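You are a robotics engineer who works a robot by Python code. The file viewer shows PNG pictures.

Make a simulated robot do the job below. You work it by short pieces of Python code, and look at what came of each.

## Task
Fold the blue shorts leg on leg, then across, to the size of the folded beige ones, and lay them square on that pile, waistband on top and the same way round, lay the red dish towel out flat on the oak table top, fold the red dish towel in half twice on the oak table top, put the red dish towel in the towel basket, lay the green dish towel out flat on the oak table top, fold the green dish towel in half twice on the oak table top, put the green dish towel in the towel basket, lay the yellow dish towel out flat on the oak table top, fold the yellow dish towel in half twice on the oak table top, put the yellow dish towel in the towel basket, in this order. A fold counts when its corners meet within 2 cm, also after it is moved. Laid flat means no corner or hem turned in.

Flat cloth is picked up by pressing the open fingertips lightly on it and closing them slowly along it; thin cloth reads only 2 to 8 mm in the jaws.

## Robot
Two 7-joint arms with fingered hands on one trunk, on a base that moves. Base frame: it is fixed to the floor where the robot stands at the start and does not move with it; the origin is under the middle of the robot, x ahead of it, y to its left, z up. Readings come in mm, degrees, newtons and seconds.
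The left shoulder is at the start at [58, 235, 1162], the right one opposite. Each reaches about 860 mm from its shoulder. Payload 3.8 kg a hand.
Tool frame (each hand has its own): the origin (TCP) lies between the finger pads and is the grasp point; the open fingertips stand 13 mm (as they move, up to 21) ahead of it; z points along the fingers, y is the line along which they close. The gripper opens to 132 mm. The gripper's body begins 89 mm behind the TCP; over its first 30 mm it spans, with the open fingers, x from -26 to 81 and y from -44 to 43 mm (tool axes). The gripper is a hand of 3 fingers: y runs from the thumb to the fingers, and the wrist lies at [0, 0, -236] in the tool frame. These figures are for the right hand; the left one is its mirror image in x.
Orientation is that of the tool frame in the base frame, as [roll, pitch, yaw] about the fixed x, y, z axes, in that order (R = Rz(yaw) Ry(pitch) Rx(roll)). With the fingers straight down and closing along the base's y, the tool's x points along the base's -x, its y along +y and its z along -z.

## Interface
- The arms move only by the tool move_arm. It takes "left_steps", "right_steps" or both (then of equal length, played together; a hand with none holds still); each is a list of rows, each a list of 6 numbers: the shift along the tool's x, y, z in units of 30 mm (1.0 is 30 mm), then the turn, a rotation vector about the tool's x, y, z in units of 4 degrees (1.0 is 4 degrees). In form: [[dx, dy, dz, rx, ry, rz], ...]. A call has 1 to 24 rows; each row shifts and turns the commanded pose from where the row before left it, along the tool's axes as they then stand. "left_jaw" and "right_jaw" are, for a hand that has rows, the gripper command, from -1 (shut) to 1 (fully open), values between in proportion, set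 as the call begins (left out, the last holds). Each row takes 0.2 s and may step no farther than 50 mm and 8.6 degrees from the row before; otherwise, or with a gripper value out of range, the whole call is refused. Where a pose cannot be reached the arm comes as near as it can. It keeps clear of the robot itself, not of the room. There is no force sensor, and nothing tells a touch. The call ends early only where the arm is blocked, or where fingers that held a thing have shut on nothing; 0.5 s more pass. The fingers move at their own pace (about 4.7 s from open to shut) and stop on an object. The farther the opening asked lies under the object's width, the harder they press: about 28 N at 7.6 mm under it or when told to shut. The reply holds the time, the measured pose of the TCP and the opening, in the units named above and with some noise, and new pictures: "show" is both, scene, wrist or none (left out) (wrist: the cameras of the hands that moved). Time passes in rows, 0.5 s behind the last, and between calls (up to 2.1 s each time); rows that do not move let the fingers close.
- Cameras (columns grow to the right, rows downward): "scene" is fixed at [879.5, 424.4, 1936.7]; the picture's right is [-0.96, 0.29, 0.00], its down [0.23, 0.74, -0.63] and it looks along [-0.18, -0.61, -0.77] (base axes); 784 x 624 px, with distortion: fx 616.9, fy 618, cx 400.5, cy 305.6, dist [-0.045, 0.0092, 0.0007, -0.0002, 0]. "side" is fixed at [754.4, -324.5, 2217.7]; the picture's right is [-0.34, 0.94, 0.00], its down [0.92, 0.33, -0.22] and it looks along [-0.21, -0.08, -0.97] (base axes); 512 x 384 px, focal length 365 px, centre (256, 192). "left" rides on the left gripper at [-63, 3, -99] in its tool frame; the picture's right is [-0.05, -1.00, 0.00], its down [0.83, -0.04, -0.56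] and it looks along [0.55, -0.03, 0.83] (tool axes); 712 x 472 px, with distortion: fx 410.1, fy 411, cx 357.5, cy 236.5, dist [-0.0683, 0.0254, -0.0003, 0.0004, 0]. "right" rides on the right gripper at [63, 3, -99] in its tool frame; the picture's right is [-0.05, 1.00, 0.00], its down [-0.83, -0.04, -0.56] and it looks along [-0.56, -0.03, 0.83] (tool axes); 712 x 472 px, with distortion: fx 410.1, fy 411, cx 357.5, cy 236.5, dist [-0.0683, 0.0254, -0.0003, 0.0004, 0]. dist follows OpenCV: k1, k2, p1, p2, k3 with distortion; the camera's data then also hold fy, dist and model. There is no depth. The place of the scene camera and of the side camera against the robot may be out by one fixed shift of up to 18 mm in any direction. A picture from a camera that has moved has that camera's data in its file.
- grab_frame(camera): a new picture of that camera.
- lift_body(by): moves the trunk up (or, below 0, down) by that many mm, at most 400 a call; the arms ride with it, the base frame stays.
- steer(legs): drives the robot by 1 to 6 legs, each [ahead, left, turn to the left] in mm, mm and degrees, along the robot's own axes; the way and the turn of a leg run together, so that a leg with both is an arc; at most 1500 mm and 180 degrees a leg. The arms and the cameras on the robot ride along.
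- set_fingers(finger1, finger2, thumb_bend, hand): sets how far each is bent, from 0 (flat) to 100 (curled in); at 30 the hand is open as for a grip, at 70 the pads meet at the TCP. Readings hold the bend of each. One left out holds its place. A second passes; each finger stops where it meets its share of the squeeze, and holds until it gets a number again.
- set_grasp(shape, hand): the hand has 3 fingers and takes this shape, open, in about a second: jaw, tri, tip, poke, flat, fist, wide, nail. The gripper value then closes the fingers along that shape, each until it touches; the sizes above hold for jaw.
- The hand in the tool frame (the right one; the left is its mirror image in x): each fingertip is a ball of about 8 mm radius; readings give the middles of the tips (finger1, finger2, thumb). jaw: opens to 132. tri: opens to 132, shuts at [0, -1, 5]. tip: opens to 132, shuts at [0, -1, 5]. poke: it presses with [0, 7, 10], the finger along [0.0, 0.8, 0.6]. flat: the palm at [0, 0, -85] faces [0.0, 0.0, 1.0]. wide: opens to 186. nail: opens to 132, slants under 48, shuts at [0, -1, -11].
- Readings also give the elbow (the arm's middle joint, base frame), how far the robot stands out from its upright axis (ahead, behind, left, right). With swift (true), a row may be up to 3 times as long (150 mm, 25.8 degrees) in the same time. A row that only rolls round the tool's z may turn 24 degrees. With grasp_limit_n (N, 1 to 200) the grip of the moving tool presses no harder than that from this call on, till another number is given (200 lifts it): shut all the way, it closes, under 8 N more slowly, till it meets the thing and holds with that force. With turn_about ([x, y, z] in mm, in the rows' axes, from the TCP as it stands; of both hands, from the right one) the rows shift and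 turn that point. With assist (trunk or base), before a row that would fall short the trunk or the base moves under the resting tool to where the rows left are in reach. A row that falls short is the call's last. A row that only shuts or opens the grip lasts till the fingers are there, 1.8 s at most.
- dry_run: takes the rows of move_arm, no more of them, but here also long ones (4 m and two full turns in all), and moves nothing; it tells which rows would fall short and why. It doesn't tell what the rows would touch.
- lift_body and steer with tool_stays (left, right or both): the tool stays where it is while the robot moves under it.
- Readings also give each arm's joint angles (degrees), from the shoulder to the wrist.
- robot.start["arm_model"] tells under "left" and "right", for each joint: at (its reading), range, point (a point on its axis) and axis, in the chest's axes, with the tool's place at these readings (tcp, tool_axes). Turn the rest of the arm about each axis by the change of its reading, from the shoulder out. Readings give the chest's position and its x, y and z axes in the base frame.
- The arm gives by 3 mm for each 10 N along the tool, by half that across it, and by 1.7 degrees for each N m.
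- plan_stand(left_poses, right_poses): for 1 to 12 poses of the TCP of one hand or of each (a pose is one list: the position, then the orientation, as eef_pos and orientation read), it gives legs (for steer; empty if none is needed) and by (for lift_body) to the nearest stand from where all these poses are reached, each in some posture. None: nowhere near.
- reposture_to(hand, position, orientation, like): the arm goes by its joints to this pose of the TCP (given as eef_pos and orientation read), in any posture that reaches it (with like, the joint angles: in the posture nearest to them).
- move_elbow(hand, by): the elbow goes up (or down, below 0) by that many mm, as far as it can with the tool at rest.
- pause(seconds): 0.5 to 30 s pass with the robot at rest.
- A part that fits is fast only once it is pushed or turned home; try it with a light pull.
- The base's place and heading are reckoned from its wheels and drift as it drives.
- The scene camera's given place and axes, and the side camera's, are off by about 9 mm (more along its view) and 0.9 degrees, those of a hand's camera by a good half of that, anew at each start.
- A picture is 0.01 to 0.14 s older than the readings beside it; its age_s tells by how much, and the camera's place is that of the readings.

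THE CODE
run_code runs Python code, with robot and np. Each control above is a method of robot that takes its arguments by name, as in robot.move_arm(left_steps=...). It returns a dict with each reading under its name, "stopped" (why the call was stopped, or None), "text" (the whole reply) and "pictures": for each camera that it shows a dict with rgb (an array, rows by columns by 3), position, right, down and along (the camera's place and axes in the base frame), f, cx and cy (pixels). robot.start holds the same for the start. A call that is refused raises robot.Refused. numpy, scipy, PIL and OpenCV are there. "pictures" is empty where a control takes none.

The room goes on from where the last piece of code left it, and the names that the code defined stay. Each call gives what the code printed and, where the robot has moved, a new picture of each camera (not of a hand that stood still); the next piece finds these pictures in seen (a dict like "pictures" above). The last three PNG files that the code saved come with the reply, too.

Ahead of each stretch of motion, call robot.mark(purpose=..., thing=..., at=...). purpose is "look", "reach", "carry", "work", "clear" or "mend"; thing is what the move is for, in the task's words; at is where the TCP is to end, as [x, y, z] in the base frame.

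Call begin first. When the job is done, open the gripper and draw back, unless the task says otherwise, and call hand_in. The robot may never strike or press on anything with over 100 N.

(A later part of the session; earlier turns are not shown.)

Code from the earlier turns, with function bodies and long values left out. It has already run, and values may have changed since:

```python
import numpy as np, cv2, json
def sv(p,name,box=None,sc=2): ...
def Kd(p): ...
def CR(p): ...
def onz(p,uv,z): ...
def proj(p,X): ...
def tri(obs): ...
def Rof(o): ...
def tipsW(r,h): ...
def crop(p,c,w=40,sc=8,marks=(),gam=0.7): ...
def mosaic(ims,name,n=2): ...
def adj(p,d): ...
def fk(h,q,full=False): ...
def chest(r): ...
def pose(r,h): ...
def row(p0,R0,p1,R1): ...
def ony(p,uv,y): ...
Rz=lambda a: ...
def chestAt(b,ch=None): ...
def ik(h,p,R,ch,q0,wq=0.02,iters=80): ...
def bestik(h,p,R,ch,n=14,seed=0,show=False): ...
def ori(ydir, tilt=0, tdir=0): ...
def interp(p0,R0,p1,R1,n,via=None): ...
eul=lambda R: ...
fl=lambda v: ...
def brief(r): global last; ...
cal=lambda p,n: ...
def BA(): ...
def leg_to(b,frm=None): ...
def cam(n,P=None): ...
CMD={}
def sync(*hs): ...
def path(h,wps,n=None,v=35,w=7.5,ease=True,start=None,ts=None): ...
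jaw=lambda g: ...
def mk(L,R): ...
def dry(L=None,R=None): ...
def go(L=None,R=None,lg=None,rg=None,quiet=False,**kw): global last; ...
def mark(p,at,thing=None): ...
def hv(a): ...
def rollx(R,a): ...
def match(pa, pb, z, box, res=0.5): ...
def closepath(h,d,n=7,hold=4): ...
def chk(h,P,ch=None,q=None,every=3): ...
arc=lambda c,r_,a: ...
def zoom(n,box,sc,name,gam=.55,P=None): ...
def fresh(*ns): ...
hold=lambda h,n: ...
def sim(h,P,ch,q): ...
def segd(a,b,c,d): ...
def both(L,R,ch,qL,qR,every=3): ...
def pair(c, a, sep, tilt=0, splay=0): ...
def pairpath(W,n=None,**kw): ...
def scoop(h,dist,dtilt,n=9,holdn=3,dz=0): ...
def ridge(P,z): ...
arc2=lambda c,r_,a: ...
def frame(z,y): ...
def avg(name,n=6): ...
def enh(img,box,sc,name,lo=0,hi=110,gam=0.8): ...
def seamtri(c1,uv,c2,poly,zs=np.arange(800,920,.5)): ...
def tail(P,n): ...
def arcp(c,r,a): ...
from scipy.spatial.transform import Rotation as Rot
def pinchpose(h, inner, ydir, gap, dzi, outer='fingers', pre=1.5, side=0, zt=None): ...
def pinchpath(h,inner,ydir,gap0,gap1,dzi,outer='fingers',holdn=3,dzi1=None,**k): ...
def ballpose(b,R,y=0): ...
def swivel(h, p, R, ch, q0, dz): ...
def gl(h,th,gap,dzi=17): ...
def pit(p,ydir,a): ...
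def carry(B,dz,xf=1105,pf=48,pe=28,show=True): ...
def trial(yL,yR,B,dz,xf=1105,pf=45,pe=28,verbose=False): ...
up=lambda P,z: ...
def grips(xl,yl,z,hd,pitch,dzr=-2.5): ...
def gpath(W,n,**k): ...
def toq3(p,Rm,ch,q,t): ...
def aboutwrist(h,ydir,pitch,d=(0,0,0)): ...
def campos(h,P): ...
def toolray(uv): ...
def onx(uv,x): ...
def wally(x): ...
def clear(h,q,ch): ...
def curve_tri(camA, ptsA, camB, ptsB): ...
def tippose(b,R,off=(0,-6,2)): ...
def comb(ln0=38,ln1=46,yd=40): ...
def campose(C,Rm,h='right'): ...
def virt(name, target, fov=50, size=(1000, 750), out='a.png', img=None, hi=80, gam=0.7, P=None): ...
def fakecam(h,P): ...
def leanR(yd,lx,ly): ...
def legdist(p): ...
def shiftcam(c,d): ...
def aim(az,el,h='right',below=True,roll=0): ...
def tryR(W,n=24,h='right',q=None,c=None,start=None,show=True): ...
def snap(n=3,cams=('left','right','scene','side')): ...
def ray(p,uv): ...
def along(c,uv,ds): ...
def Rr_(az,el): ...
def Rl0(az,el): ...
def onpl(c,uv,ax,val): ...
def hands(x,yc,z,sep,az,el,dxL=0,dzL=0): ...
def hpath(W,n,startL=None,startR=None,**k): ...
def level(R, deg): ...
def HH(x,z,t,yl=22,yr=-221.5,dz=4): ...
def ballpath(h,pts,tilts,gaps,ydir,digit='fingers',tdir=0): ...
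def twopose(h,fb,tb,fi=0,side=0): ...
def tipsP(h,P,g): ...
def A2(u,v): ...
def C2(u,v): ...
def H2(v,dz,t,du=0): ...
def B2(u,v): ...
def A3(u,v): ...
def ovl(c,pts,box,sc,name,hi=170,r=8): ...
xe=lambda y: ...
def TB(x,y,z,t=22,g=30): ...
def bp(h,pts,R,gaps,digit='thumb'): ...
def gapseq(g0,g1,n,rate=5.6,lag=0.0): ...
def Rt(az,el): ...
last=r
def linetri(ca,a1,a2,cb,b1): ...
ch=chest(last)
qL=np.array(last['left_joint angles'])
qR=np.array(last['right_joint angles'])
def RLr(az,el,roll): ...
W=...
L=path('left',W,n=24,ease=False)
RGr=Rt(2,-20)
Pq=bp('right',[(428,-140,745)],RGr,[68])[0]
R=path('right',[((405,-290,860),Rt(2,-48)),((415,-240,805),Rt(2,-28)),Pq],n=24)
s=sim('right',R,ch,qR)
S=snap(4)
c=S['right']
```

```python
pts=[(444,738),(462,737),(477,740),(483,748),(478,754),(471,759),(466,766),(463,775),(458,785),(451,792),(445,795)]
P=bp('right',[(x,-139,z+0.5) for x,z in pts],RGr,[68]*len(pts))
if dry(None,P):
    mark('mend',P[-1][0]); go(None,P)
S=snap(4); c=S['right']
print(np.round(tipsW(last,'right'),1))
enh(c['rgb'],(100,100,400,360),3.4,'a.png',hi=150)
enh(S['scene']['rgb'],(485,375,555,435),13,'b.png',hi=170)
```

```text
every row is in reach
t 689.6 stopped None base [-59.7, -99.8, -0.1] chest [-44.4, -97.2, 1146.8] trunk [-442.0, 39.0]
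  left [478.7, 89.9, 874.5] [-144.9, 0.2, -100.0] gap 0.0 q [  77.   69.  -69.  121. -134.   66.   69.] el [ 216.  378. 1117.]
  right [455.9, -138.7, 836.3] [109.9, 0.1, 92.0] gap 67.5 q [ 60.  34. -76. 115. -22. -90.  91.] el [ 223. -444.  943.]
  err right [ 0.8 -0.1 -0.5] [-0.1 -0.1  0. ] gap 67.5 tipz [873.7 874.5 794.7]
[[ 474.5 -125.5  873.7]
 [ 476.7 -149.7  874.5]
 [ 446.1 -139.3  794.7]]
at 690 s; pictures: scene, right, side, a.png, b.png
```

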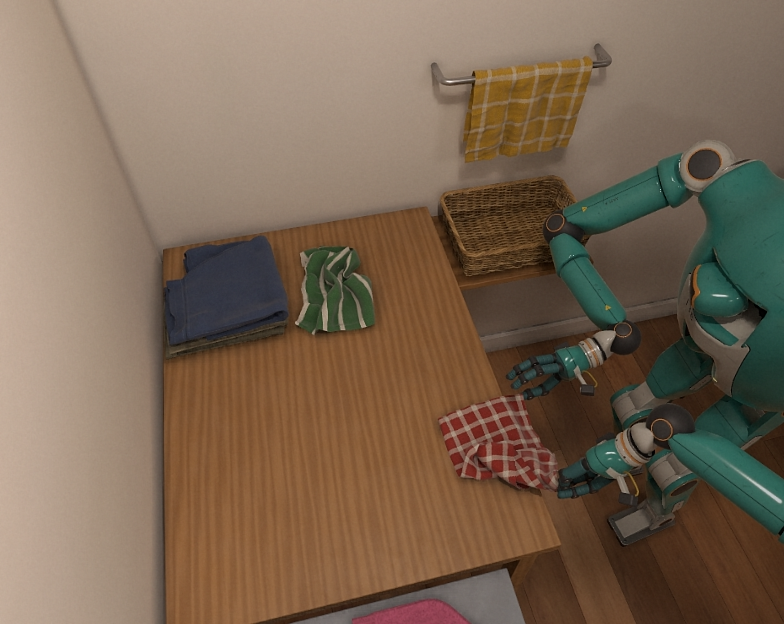

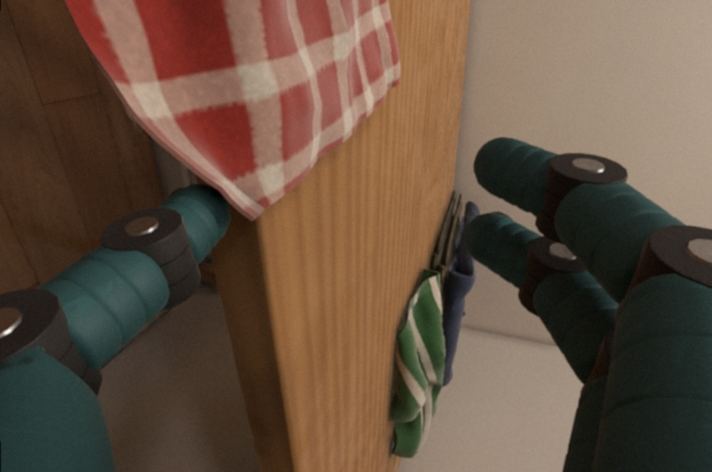

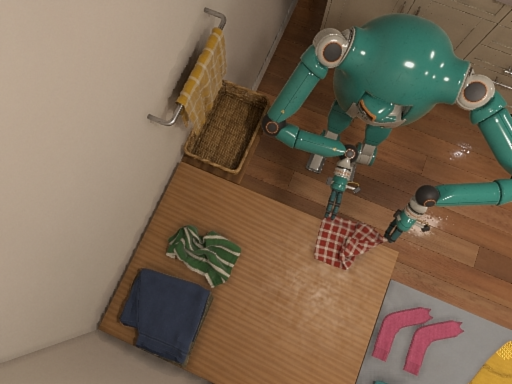

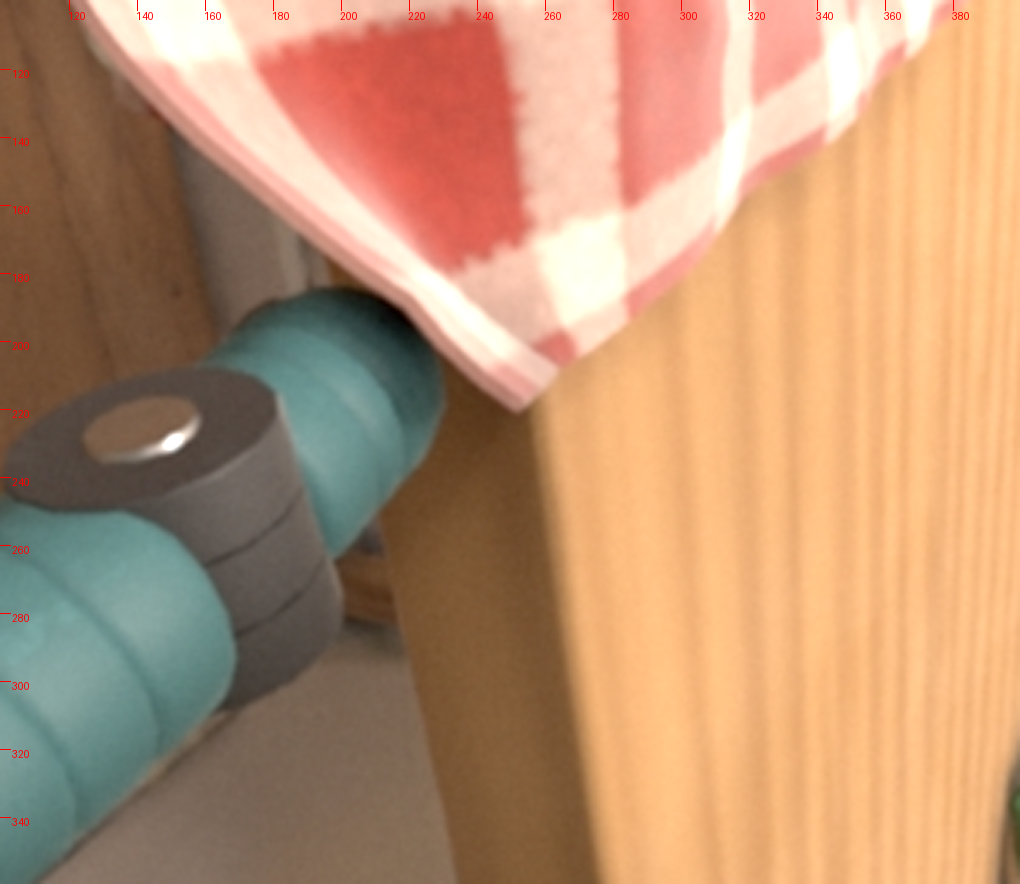

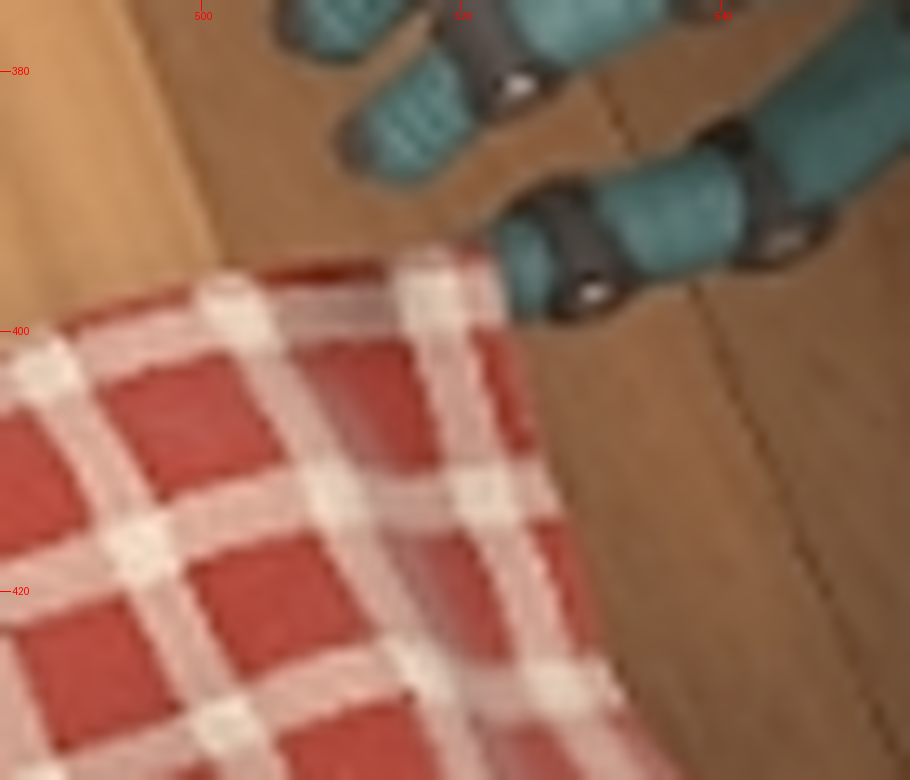

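```python
S=snap(3,['scene','side','left','right'])
from PIL import Image
Image.fromarray(S['scene']['rgb'].astype(np.uint8)).save('a.png')
Image.fromarray(S['right']['rgb'].astype(np.uint8)).save('b.png')
Image.fromarray(S['left']['rgb'].astype(np.uint8)).save('c.png')
print(last['text'])
```

```text
t: 689.6
left_eef_pos: [478.7, 89.9, 874.5]
left_orientation: [-144.9, 0.2, -100.0]
left_finger_gap: 0.0
left_shape: tip
left_bend: [73.0, 72.0, 70.0]
left_fingertips: [[-11.9, 0.1, 3.5], [12.1, 2.2, 5.1], [0.5, 1.6, 1.4]]
left_joint angles: [77.0, 68.9, -68.8, 121.0, -133.6, 66.1, 69.3]
left_elbow: [215.9, 378.0, 1116.8]
right_eef_pos: [455.9, -138.7, 836.3]
right_orientation: [109.9, 0.1, 92.0]
right_finger_gap: 67.5
right_shape: jaw
right_bend: [50.0, 50.0, 50.0]
right_fingertips: [[12.5, 41.7, 5.2], [-11.8, 42.8, 6.2], [-0.2, -42.5, 4.9]]
right_joint angles: [59.8, 33.8, -76.2, 115.4, -22.4, -89.8, 91.1]
right_elbow: [223.0, -444.0, 943.1]
right joints allow a turn about the tool's z of: [140.0, -340.0]
trunk travel left (down, up): [-442.0, 39.0]
robot x, y, heading: [-59.7, -99.8, -0.1]
stands out: [560.0, 280.0, 540.0, 400.0]
chest position: [-44.4, -97.2, 1146.8]
chest axes: [[0.9572, 0.0003, -0.2894], [-0.0003, 1.0, 0.0], [0.2894, 0.0001, 0.9572]]
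at 690 s; pictures: a.png, b.png, c.png
```

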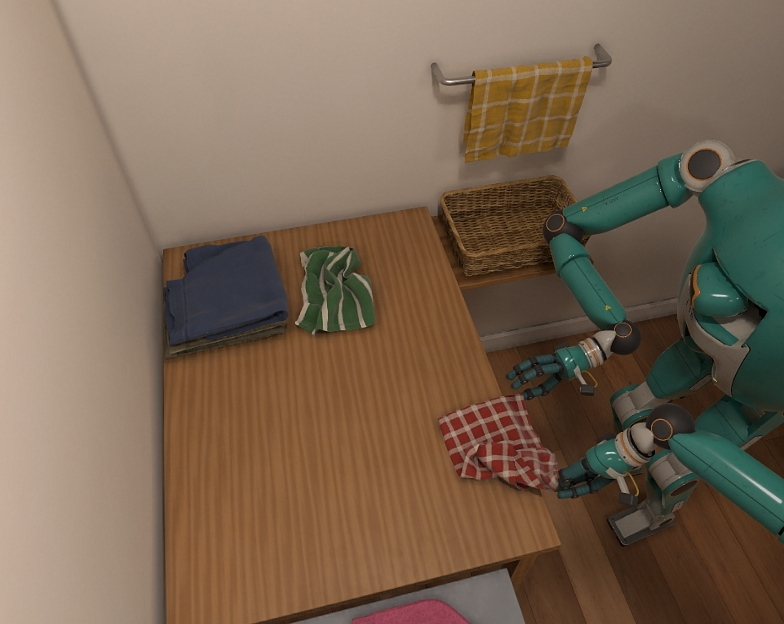

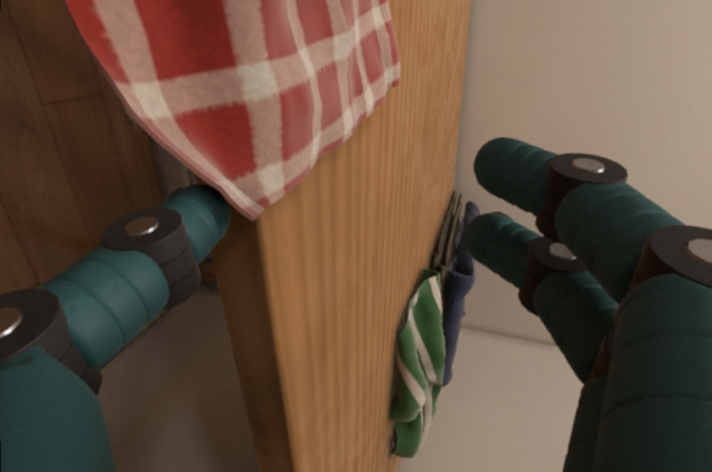

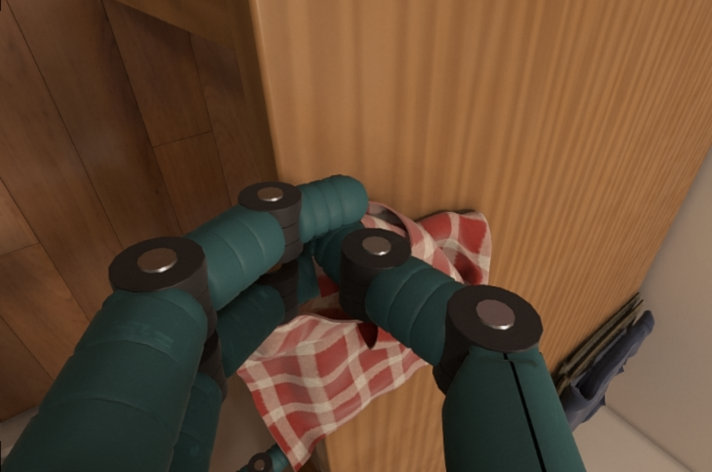

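```python
enh(S['right']['rgb'],(100,100,330,290),4,'a.png',0,170,0.8)
enh(S['scene']['rgb'],(480,350,600,510),6,'b.png',0,170,0.8)
enh(S['left']['rgb'],(220,380,360,472),6,'c.png',0,170,0.8)
print(tipsW(last,'right'))
```

```text
[[ 474.5 -125.5  873.7]
 [ 476.7 -149.7  874.5]
 [ 446.1 -139.3  794.7]]
at 690 s; pictures: a.png, b.png, c.png
```

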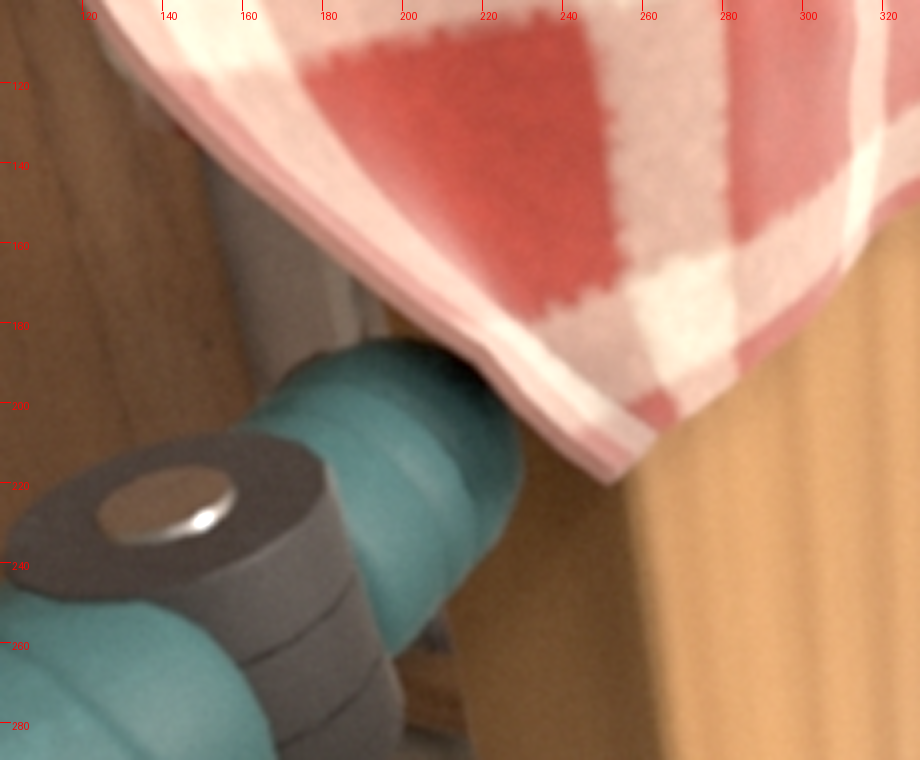

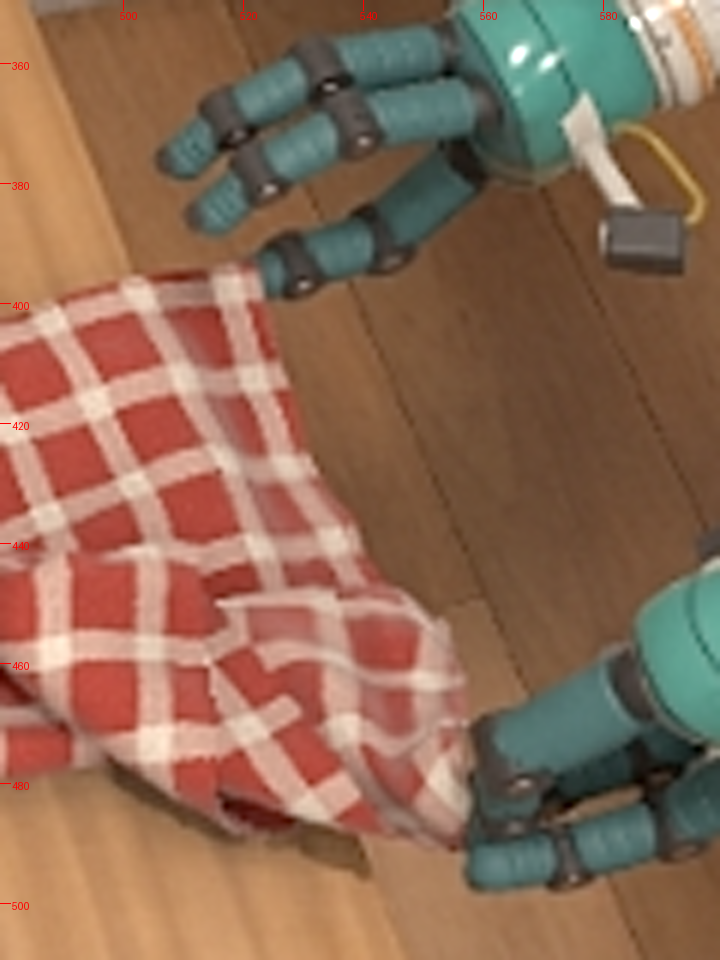

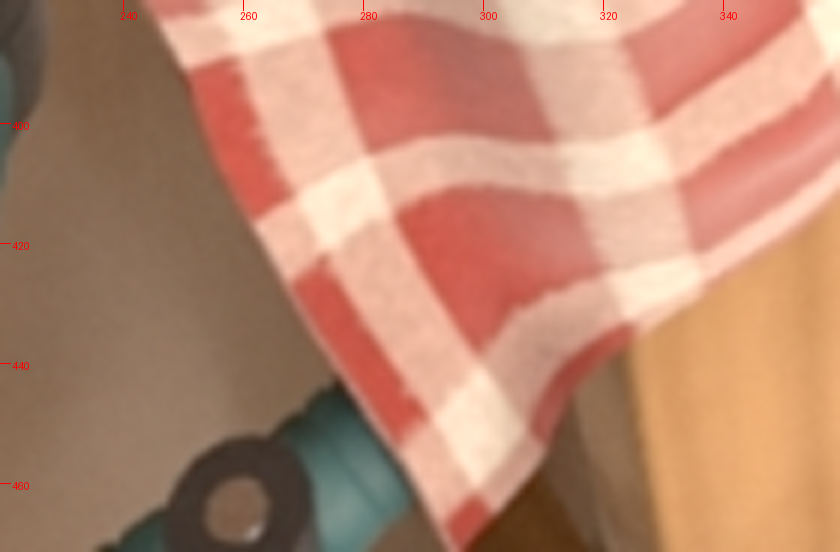

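```python
mark('reach',[455,-138,800])
gg=gapseq(67.5,30,7,lag=0.3)
b0=np.array([446.1,-139.3,794.7]); b1=np.array([456,-138.5,793.0])
s=np.array([.12,.35,.6,.82,.95,1,1])
pts=[b0+(b1-b0)*k for k in s]
P=bp('right',pts,RGr,gg)
print(P[-1][0])
go(None,P,rg=30)
S=snap(3,['scene','left','right'])
enh(S['right']['rgb'],(150,100,480,340),3,'a.png',0,170,0.8)
enh(S['scene']['rgb'],(480,350,600,510),6,'b.png',0,170,0.8)
enh(S['left']['rgb'],(220,380,360,472),6,'c.png',0,170,0.8)
print(tipsW(last,'right'))
```

```text
[ 459.6 -138.4  816.5]
t 691.8 stopped None base [-59.7, -99.8, -0.1] chest [-44.5, -97.3, 1146.8] trunk [-442.0, 39.0]
  left [478.7, 89.9, 874.5] [-144.9, 0.2, -100.0] gap 0.0 q [  77.   69.  -69.  121. -134.   66.   69.] el [ 216.  378. 1117.]
  right [460.4, -138.3, 815.3] [109.9, 0.1, 91.9] gap 29.6 q [ 58.  33. -77. 112. -24. -87.  93.] el [ 217. -441.  935.]
  err right [ 0.8  0.1 -1.2] [-0.1 -0.1 -0.1] gap 29.6 tipz [835.1 835.6 791.2]
[[ 472.8 -126.   835.1]
 [ 473.5 -149.7  835.6]
 [ 455.9 -138.5  791.2]]
at 692 s; pictures: scene, right, side, a.png, b.png, c.png
```

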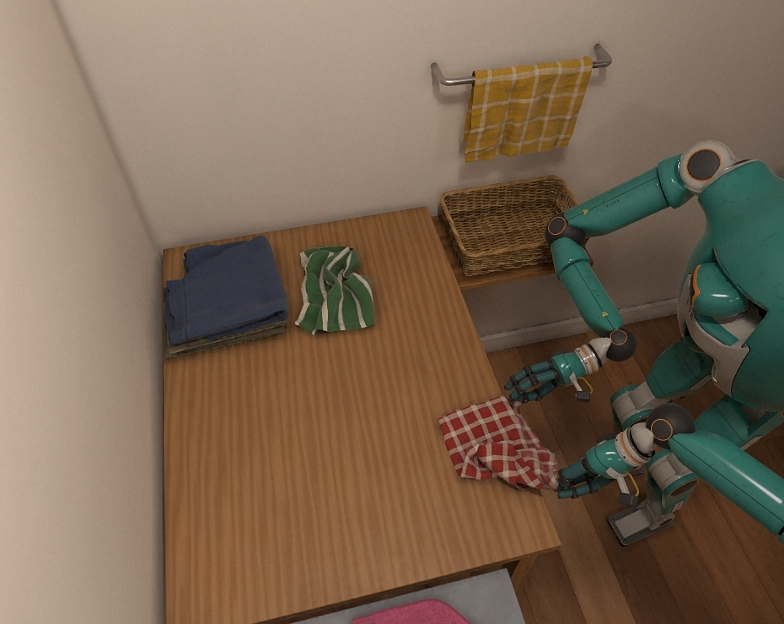

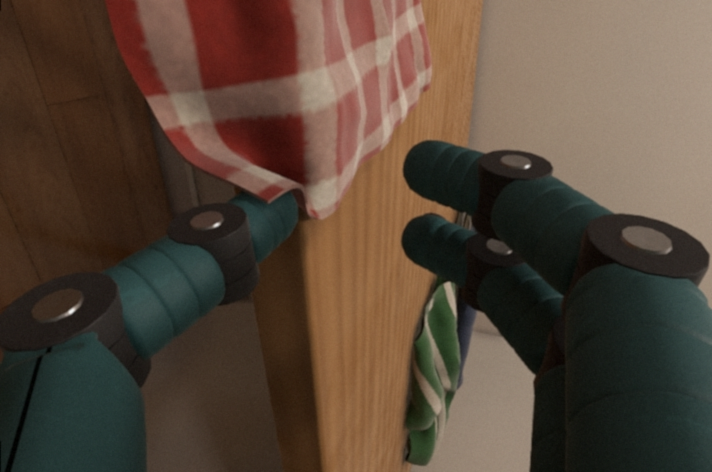

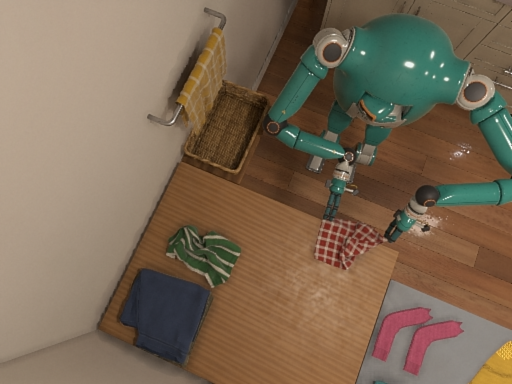

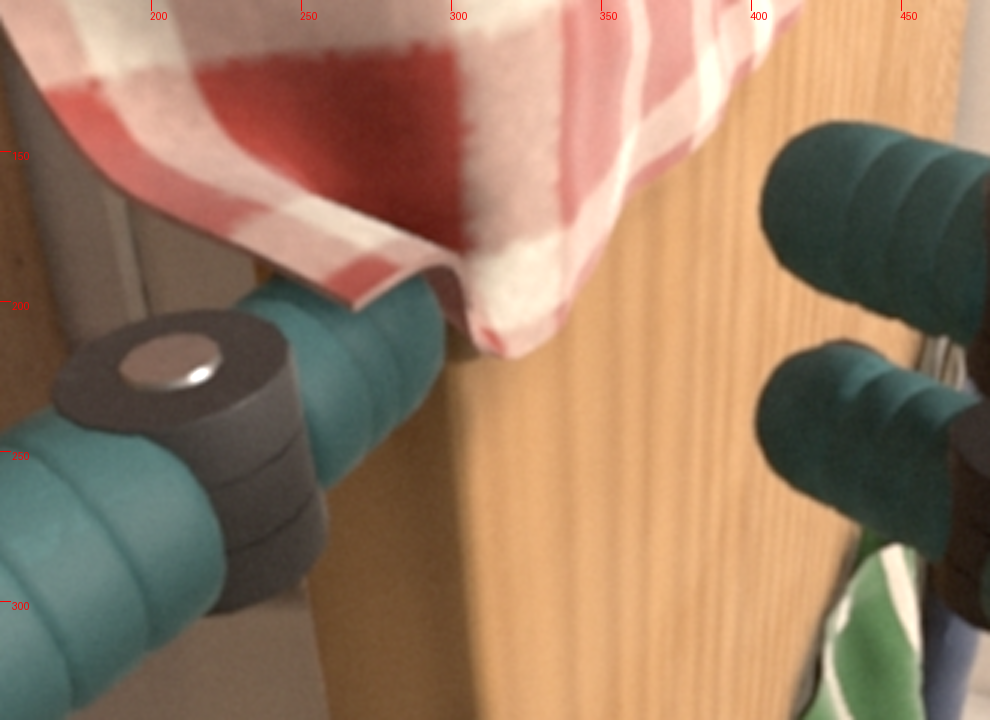

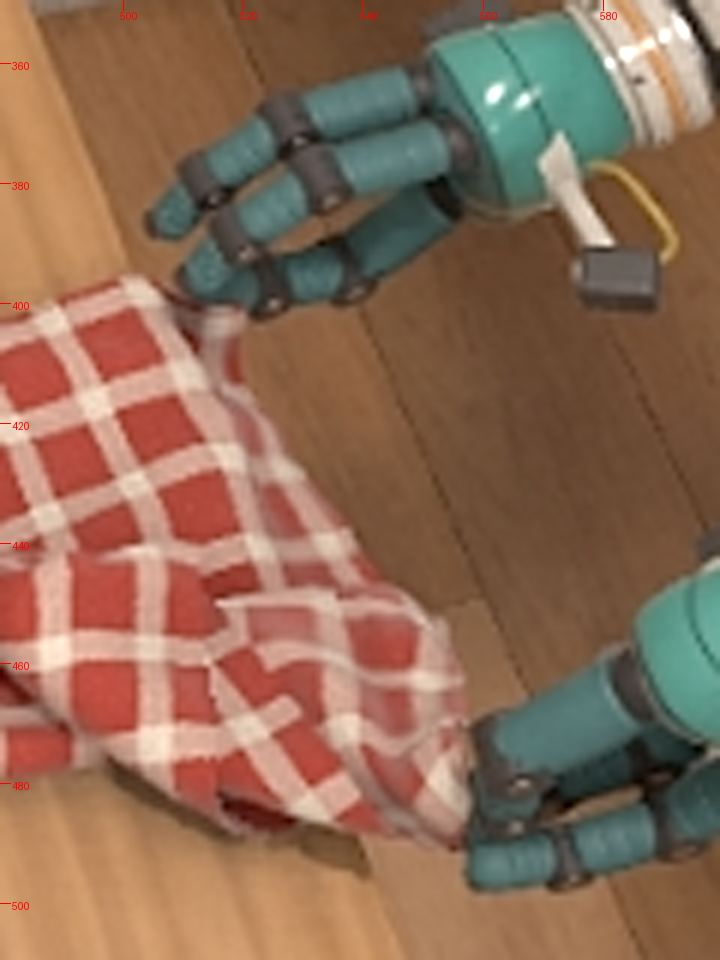

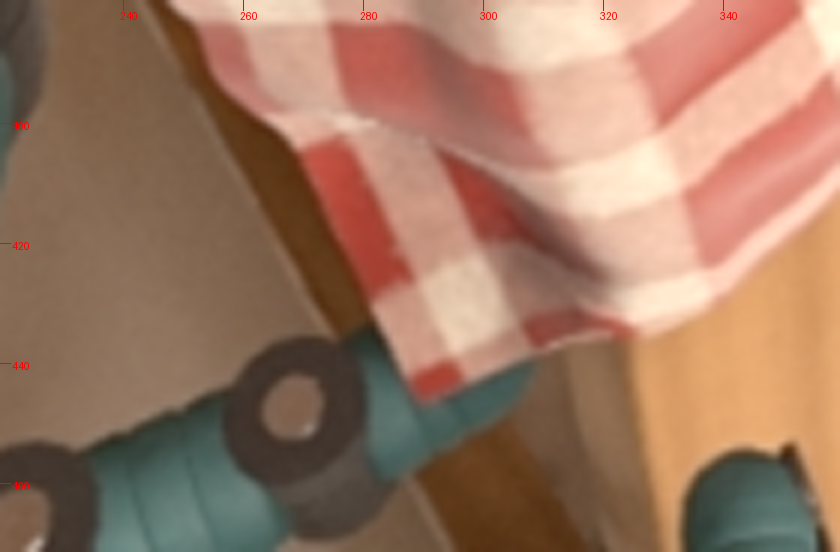

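```python
cR,cL,cS=S['right'],S['left'],S['scene']
pairs={'corner':((267.5,201.5),(289.5,446.5)),
 'sq_in':((274,184.5),(292,439)),
 'side1':((283.5,191),(297.5,443)),
 'hem_stripe_end':((240,170),(282,429)),
 'hem_next':((183,155),(270,404)),
}
for k,(a,b) in pairs.items():
    print(k,tri([(cR,a),(cL,b)]))
T=tipsW(last,'right')
print('thumb proj R',proj(cR,T[2]),'L',proj(cL,T[2]),'S',proj(cS,T[2]))
print(tri([(cR,(267.5,201.5)),(cS,(520,401))]))
ovl(cL,[T[2],T[0],T[1]],(220,380,360,472),6,'a.png')
ovl(cR,[T[2],T[0],T[1]],(150,100,480,340),3,'b.png')
```

```text
corner (array([ 446.9, -128.9,  803.7]), [3.903673187633743, 3.9036731876340047])
sq_in (array([ 451.2, -126.1,  802.3]), [2.966306163118135, 2.9663061631181007])
side1 (array([ 453. , -128.7,  804.9]), [4.035195952844779, 4.035195952844666])
hem_stripe_end (array([ 448.6, -121.8,  794.2]), [2.388311015353661, 2.388311015353698])
hem_next (array([ 450.6, -120.2,  773.2]), [1.0618607369987187, 1.0618607369987971])
thumb proj R [264.4 216.3] L [290.6 428.6] S [513.6 400.8]
(array([ 446.8, -128.9,  799.8]), [0.9142835361280499, 0.9142835361282744])
at 692 s; pictures: a.png, b.png
```

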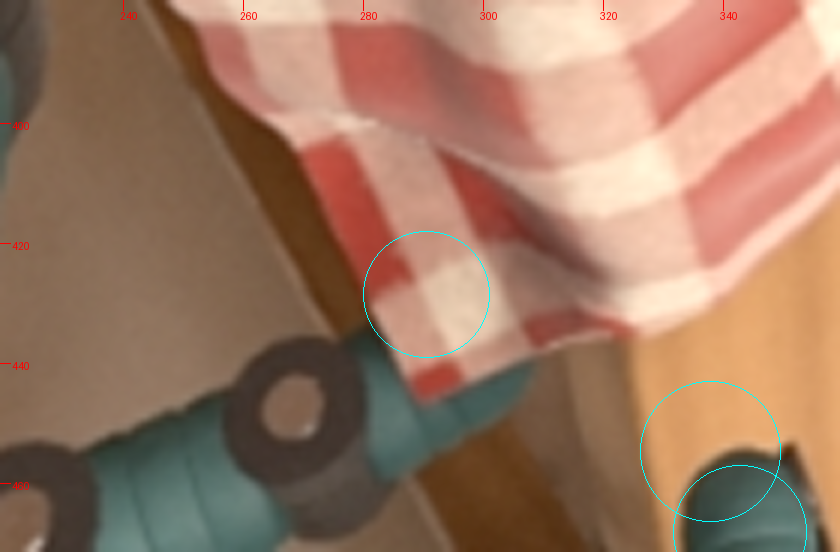

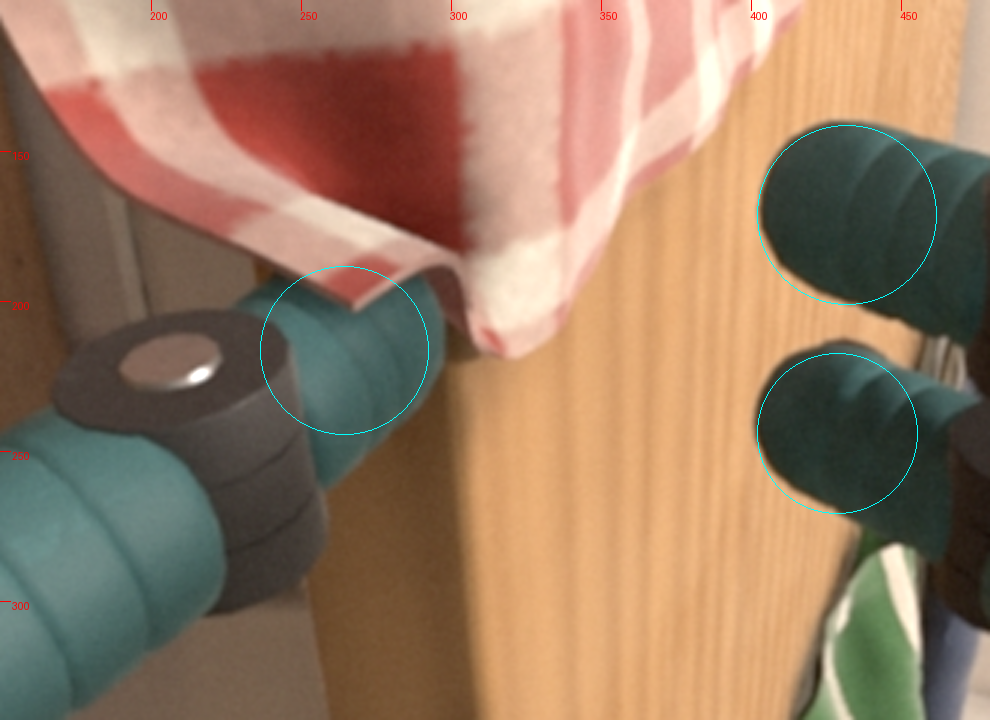

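```python
n=11
gg=gapseq(29.6,17,n,lag=0.3)
s=np.cumsum(np.r_[.5,np.ones(n-2),.5]);s/=s[-1]
b0=np.array([455.9,-138.5,791.8]); b1=np.array([458,-139.5,789.0])
Rs=[RGr@Rz(-75*k) for k in s]
pts=[b0+(b1-b0)*k for k in s]
P=bp('right',pts,Rs,gg)
for i in (0,3,6,10): print(tipsP('right',P[i],gg[i]).round(0).tolist())
print(dry(None,P))
go(None,P,rg=17)
RG2=Rs[-1]
S=snap(3,['scene','left','right'])
enh(S['right']['rgb'],(150,60,520,340),3,'a.png',0,170,0.8)
enh(S['scene']['rgb'],(480,350,600,510),6,'b.png',0,170,0.8)
enh(S['left']['rgb'],(220,380,360,472),6,'c.png',0,170,0.8)
print(tipsW(last,'right'))
```

```text
[[470.0, -123.0, 830.0], [471.0, -147.0, 831.0], [456.0, -139.0, 791.0]]
[[464.0, -113.0, 814.0], [469.0, -135.0, 824.0], [456.0, -139.0, 791.0]]
[[461.0, -106.0, 802.0], [467.0, -122.0, 819.0], [457.0, -139.0, 790.0]]
[[456.0, -105.0, 786.0], [464.0, -110.0, 808.0], [458.0, -140.0, 789.0]]
every row is in reach
True
t 694.5 stopped None base [-59.7, -99.8, -0.1] chest [-44.5, -97.2, 1146.9] trunk [-442.0, 39.0]
  left [478.7, 89.9, 874.5] [-144.9, 0.2, -100.0] gap 0.0 q [  77.   69.  -69.  121. -134.   66.   69.] el [ 216.  378. 1117.]
  right [455.2, -123.4, 793.6] [144.7, 65.0, 143.9] gap 17.2 q [  78.   30. -100.  107.  -12.  -94.   40.] el [ 280. -397. 1003.]
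  err right [ 0.6 -0.  -1.1] [ 0.1  0.2 -0.1] gap 17.2 tipz [785.8 807.  787.7]
[[ 457.5 -103.4  785.8]
 [ 464.7 -110.8  807. ]
 [ 458.1 -140.7  787.7]]
at 694 s; pictures: scene, right, side, a.png, b.png, c.png
```

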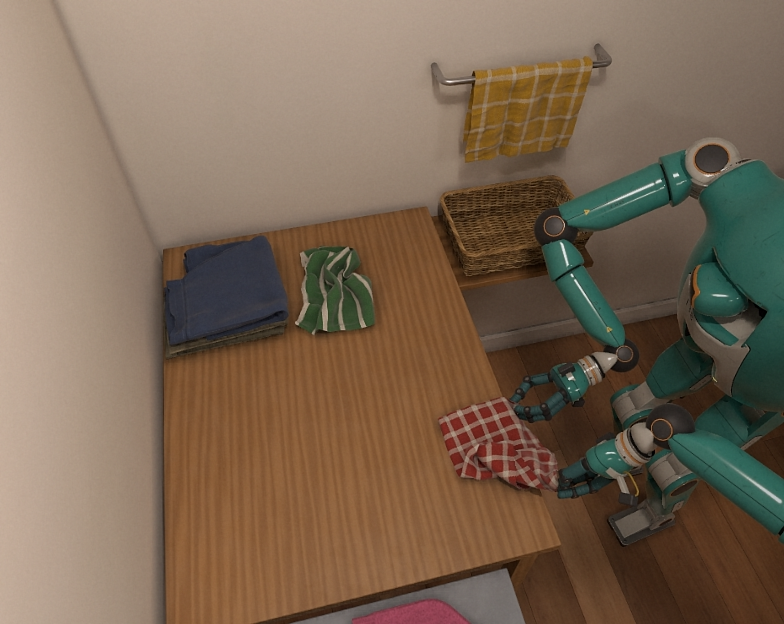

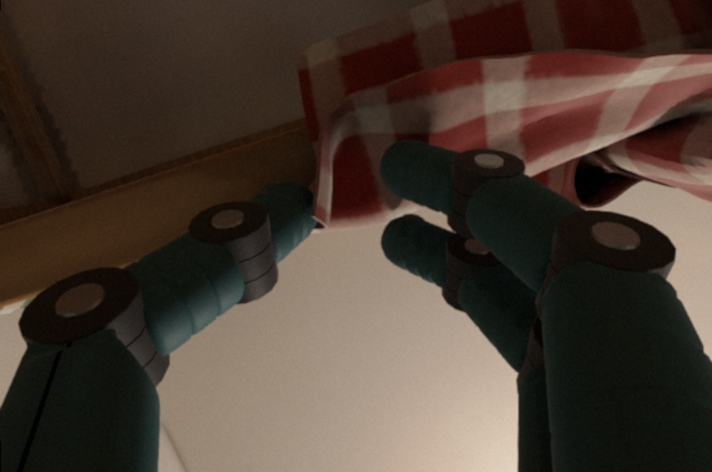

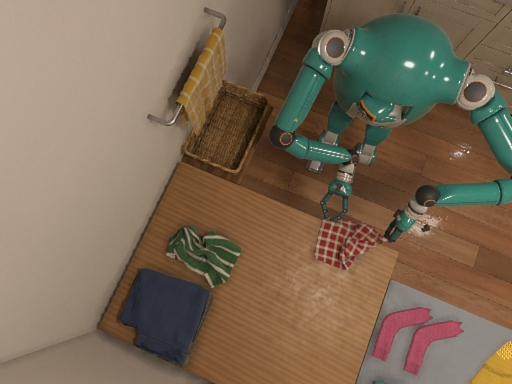

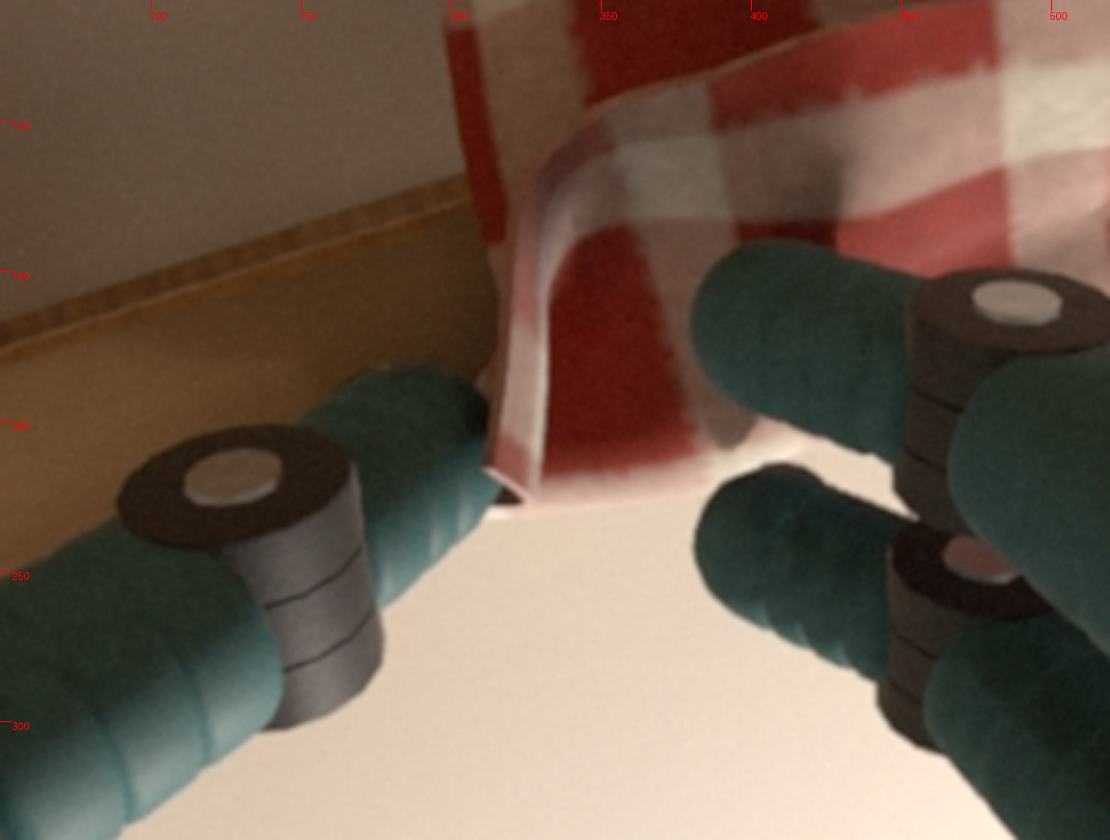

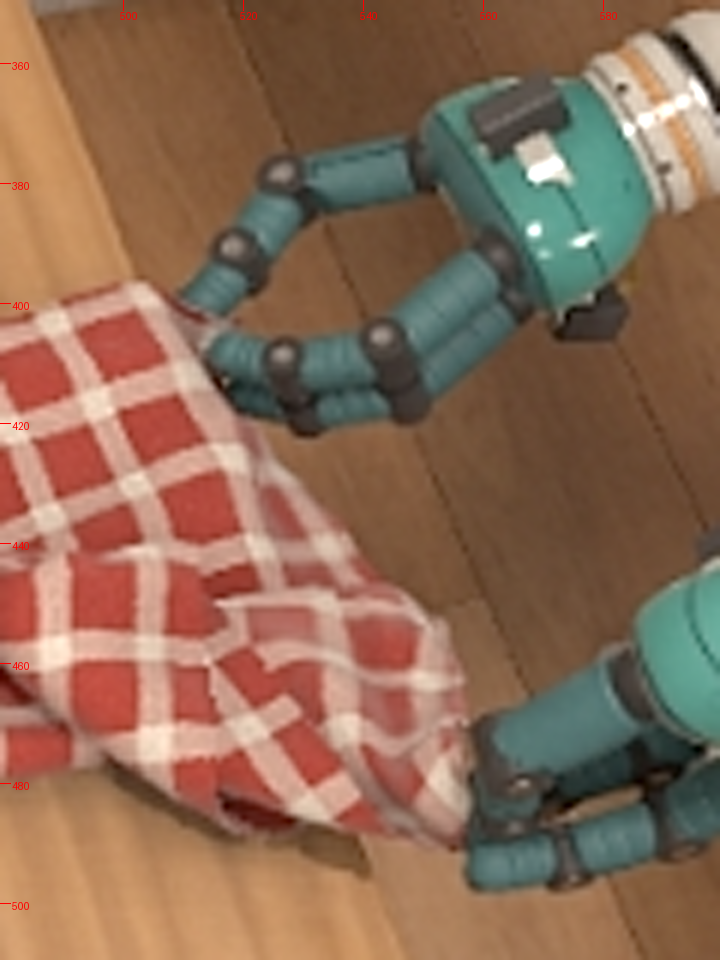

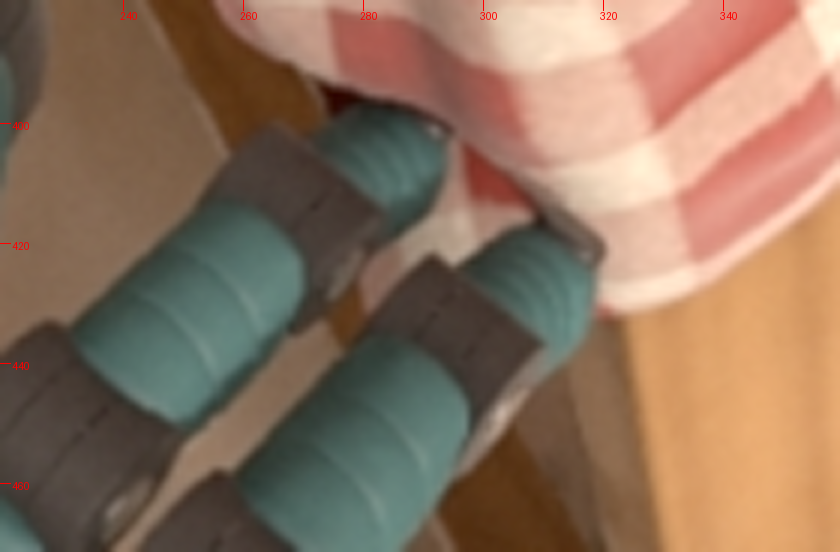

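```python
cR,cL,cS=S['right'],S['left'],S['scene']
enh(S['left']['rgb'],(265,395,325,450),14,'c.png',0,200,0.8)
enh(S['scene']['rgb'],(495,385,535,425),20,'b.png',0,200,0.8)
p,Rm=pose(last,'right')
for uv in [(282.5,431.5),(284,434),(286,437)]:
    X,e=tri([(cR,(311,214)),(cL,uv)]);print(X,e,Rm.T@(X-p))
X,e=tri([(cR,(311,214)),(cS,(517.5,403))]);print(X,e,Rm.T@(X-p))
print(last['right_fingertips'])
```

```text
[ 450.  -132.2  790.3] [2.266870871466802, 2.2668708714670616] [ 2.5 -9.6 -4. ]
[ 450.3 -132.8  791.3] [3.2955283414372314, 3.295528341437361] [ 1.4 -9.9 -4.1]
[ 450.8 -133.5  792.5] [4.55249495564389, 4.552494955643965] [ -0.  -10.3  -4. ]
[ 449.6 -131.6  788.7] [0.8022806074518632, 0.8022806074516604] [ 4.3 -9.4 -3.8]
[[11.3, 17.6, 5.5], [-12.3, 16.0, 4.7], [0.1, -18.0, 4.2]]
at 694 s; pictures: c.png, b.png
```

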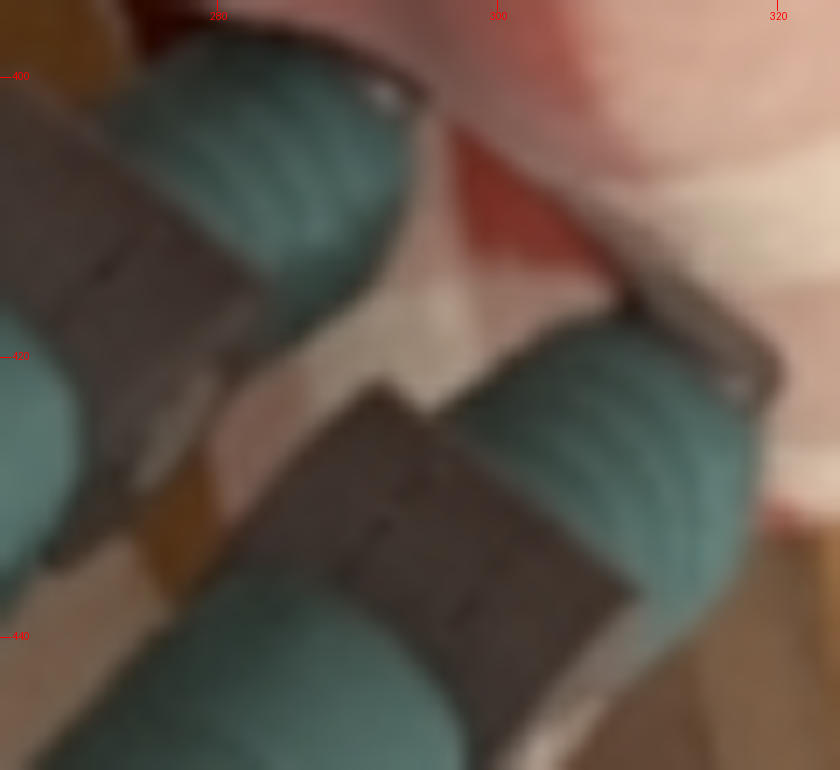

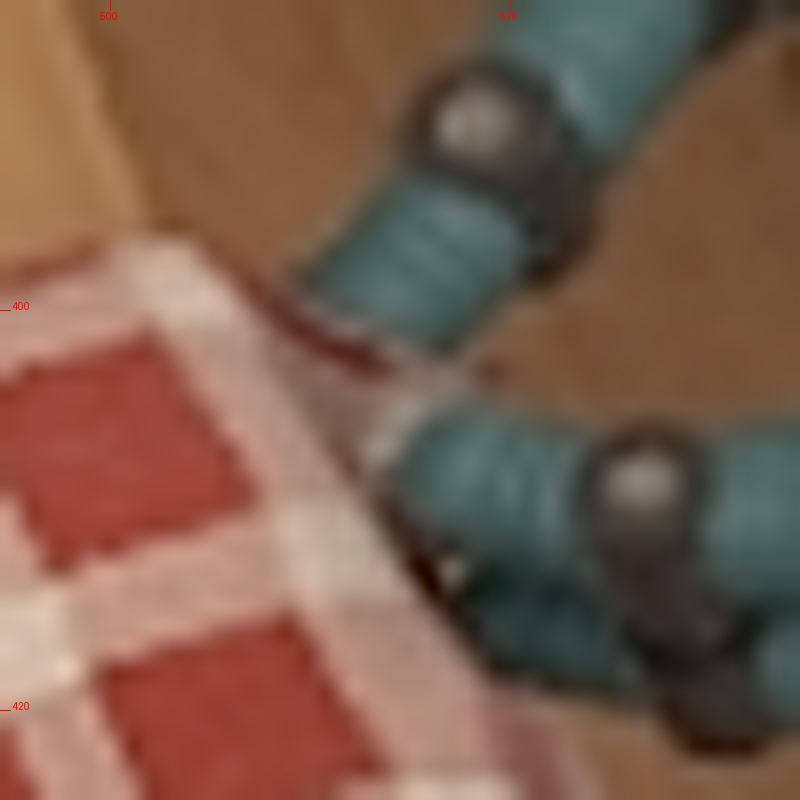

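```python
p0,R0=CMD['right']
P=path('right',[(p0+R0@np.array([9,0,4.0]),R0)],n=3,ease=False)
go(None,P)
S=snap(3,['scene','left','right'])
enh(S['right']['rgb'],(150,60,520,340),3,'a.png',0,170,0.8)
enh(S['scene']['rgb'],(495,385,535,425),20,'b.png',0,200,0.8)
enh(S['left']['rgb'],(255,385,335,460),10,'c.png',0,200,0.8)
print(tipsW(last,'right'))
```

```text
t 695.6 stopped None base [-59.7, -99.8, -0.1] chest [-44.6, -97.2, 1147.1] trunk [-442.0, 39.0]
  left [478.7, 90.0, 874.5] [-144.9, 0.2, -100.0] gap 0.0 q [  77.   69.  -69.  121. -134.   66.   69.] el [ 216.  378. 1118.]
  right [455.8, -120.8, 783.8] [144.5, 65.0, 143.7] gap 17.2 q [  77.   28. -101.  105.  -13.  -93.   42.] el [ 279. -392. 1000.]
  err right [ 0.5  0.2 -1.3] [ 0.1  0.1 -0.1] gap 17.2 tipz [776.  797.3 777.8]
[[ 458.1 -100.8  776. ]
 [ 465.3 -108.2  797.3]
 [ 458.7 -138.1  777.8]]
at 696 s; pictures: scene, right, side, a.png, b.png, c.png
```

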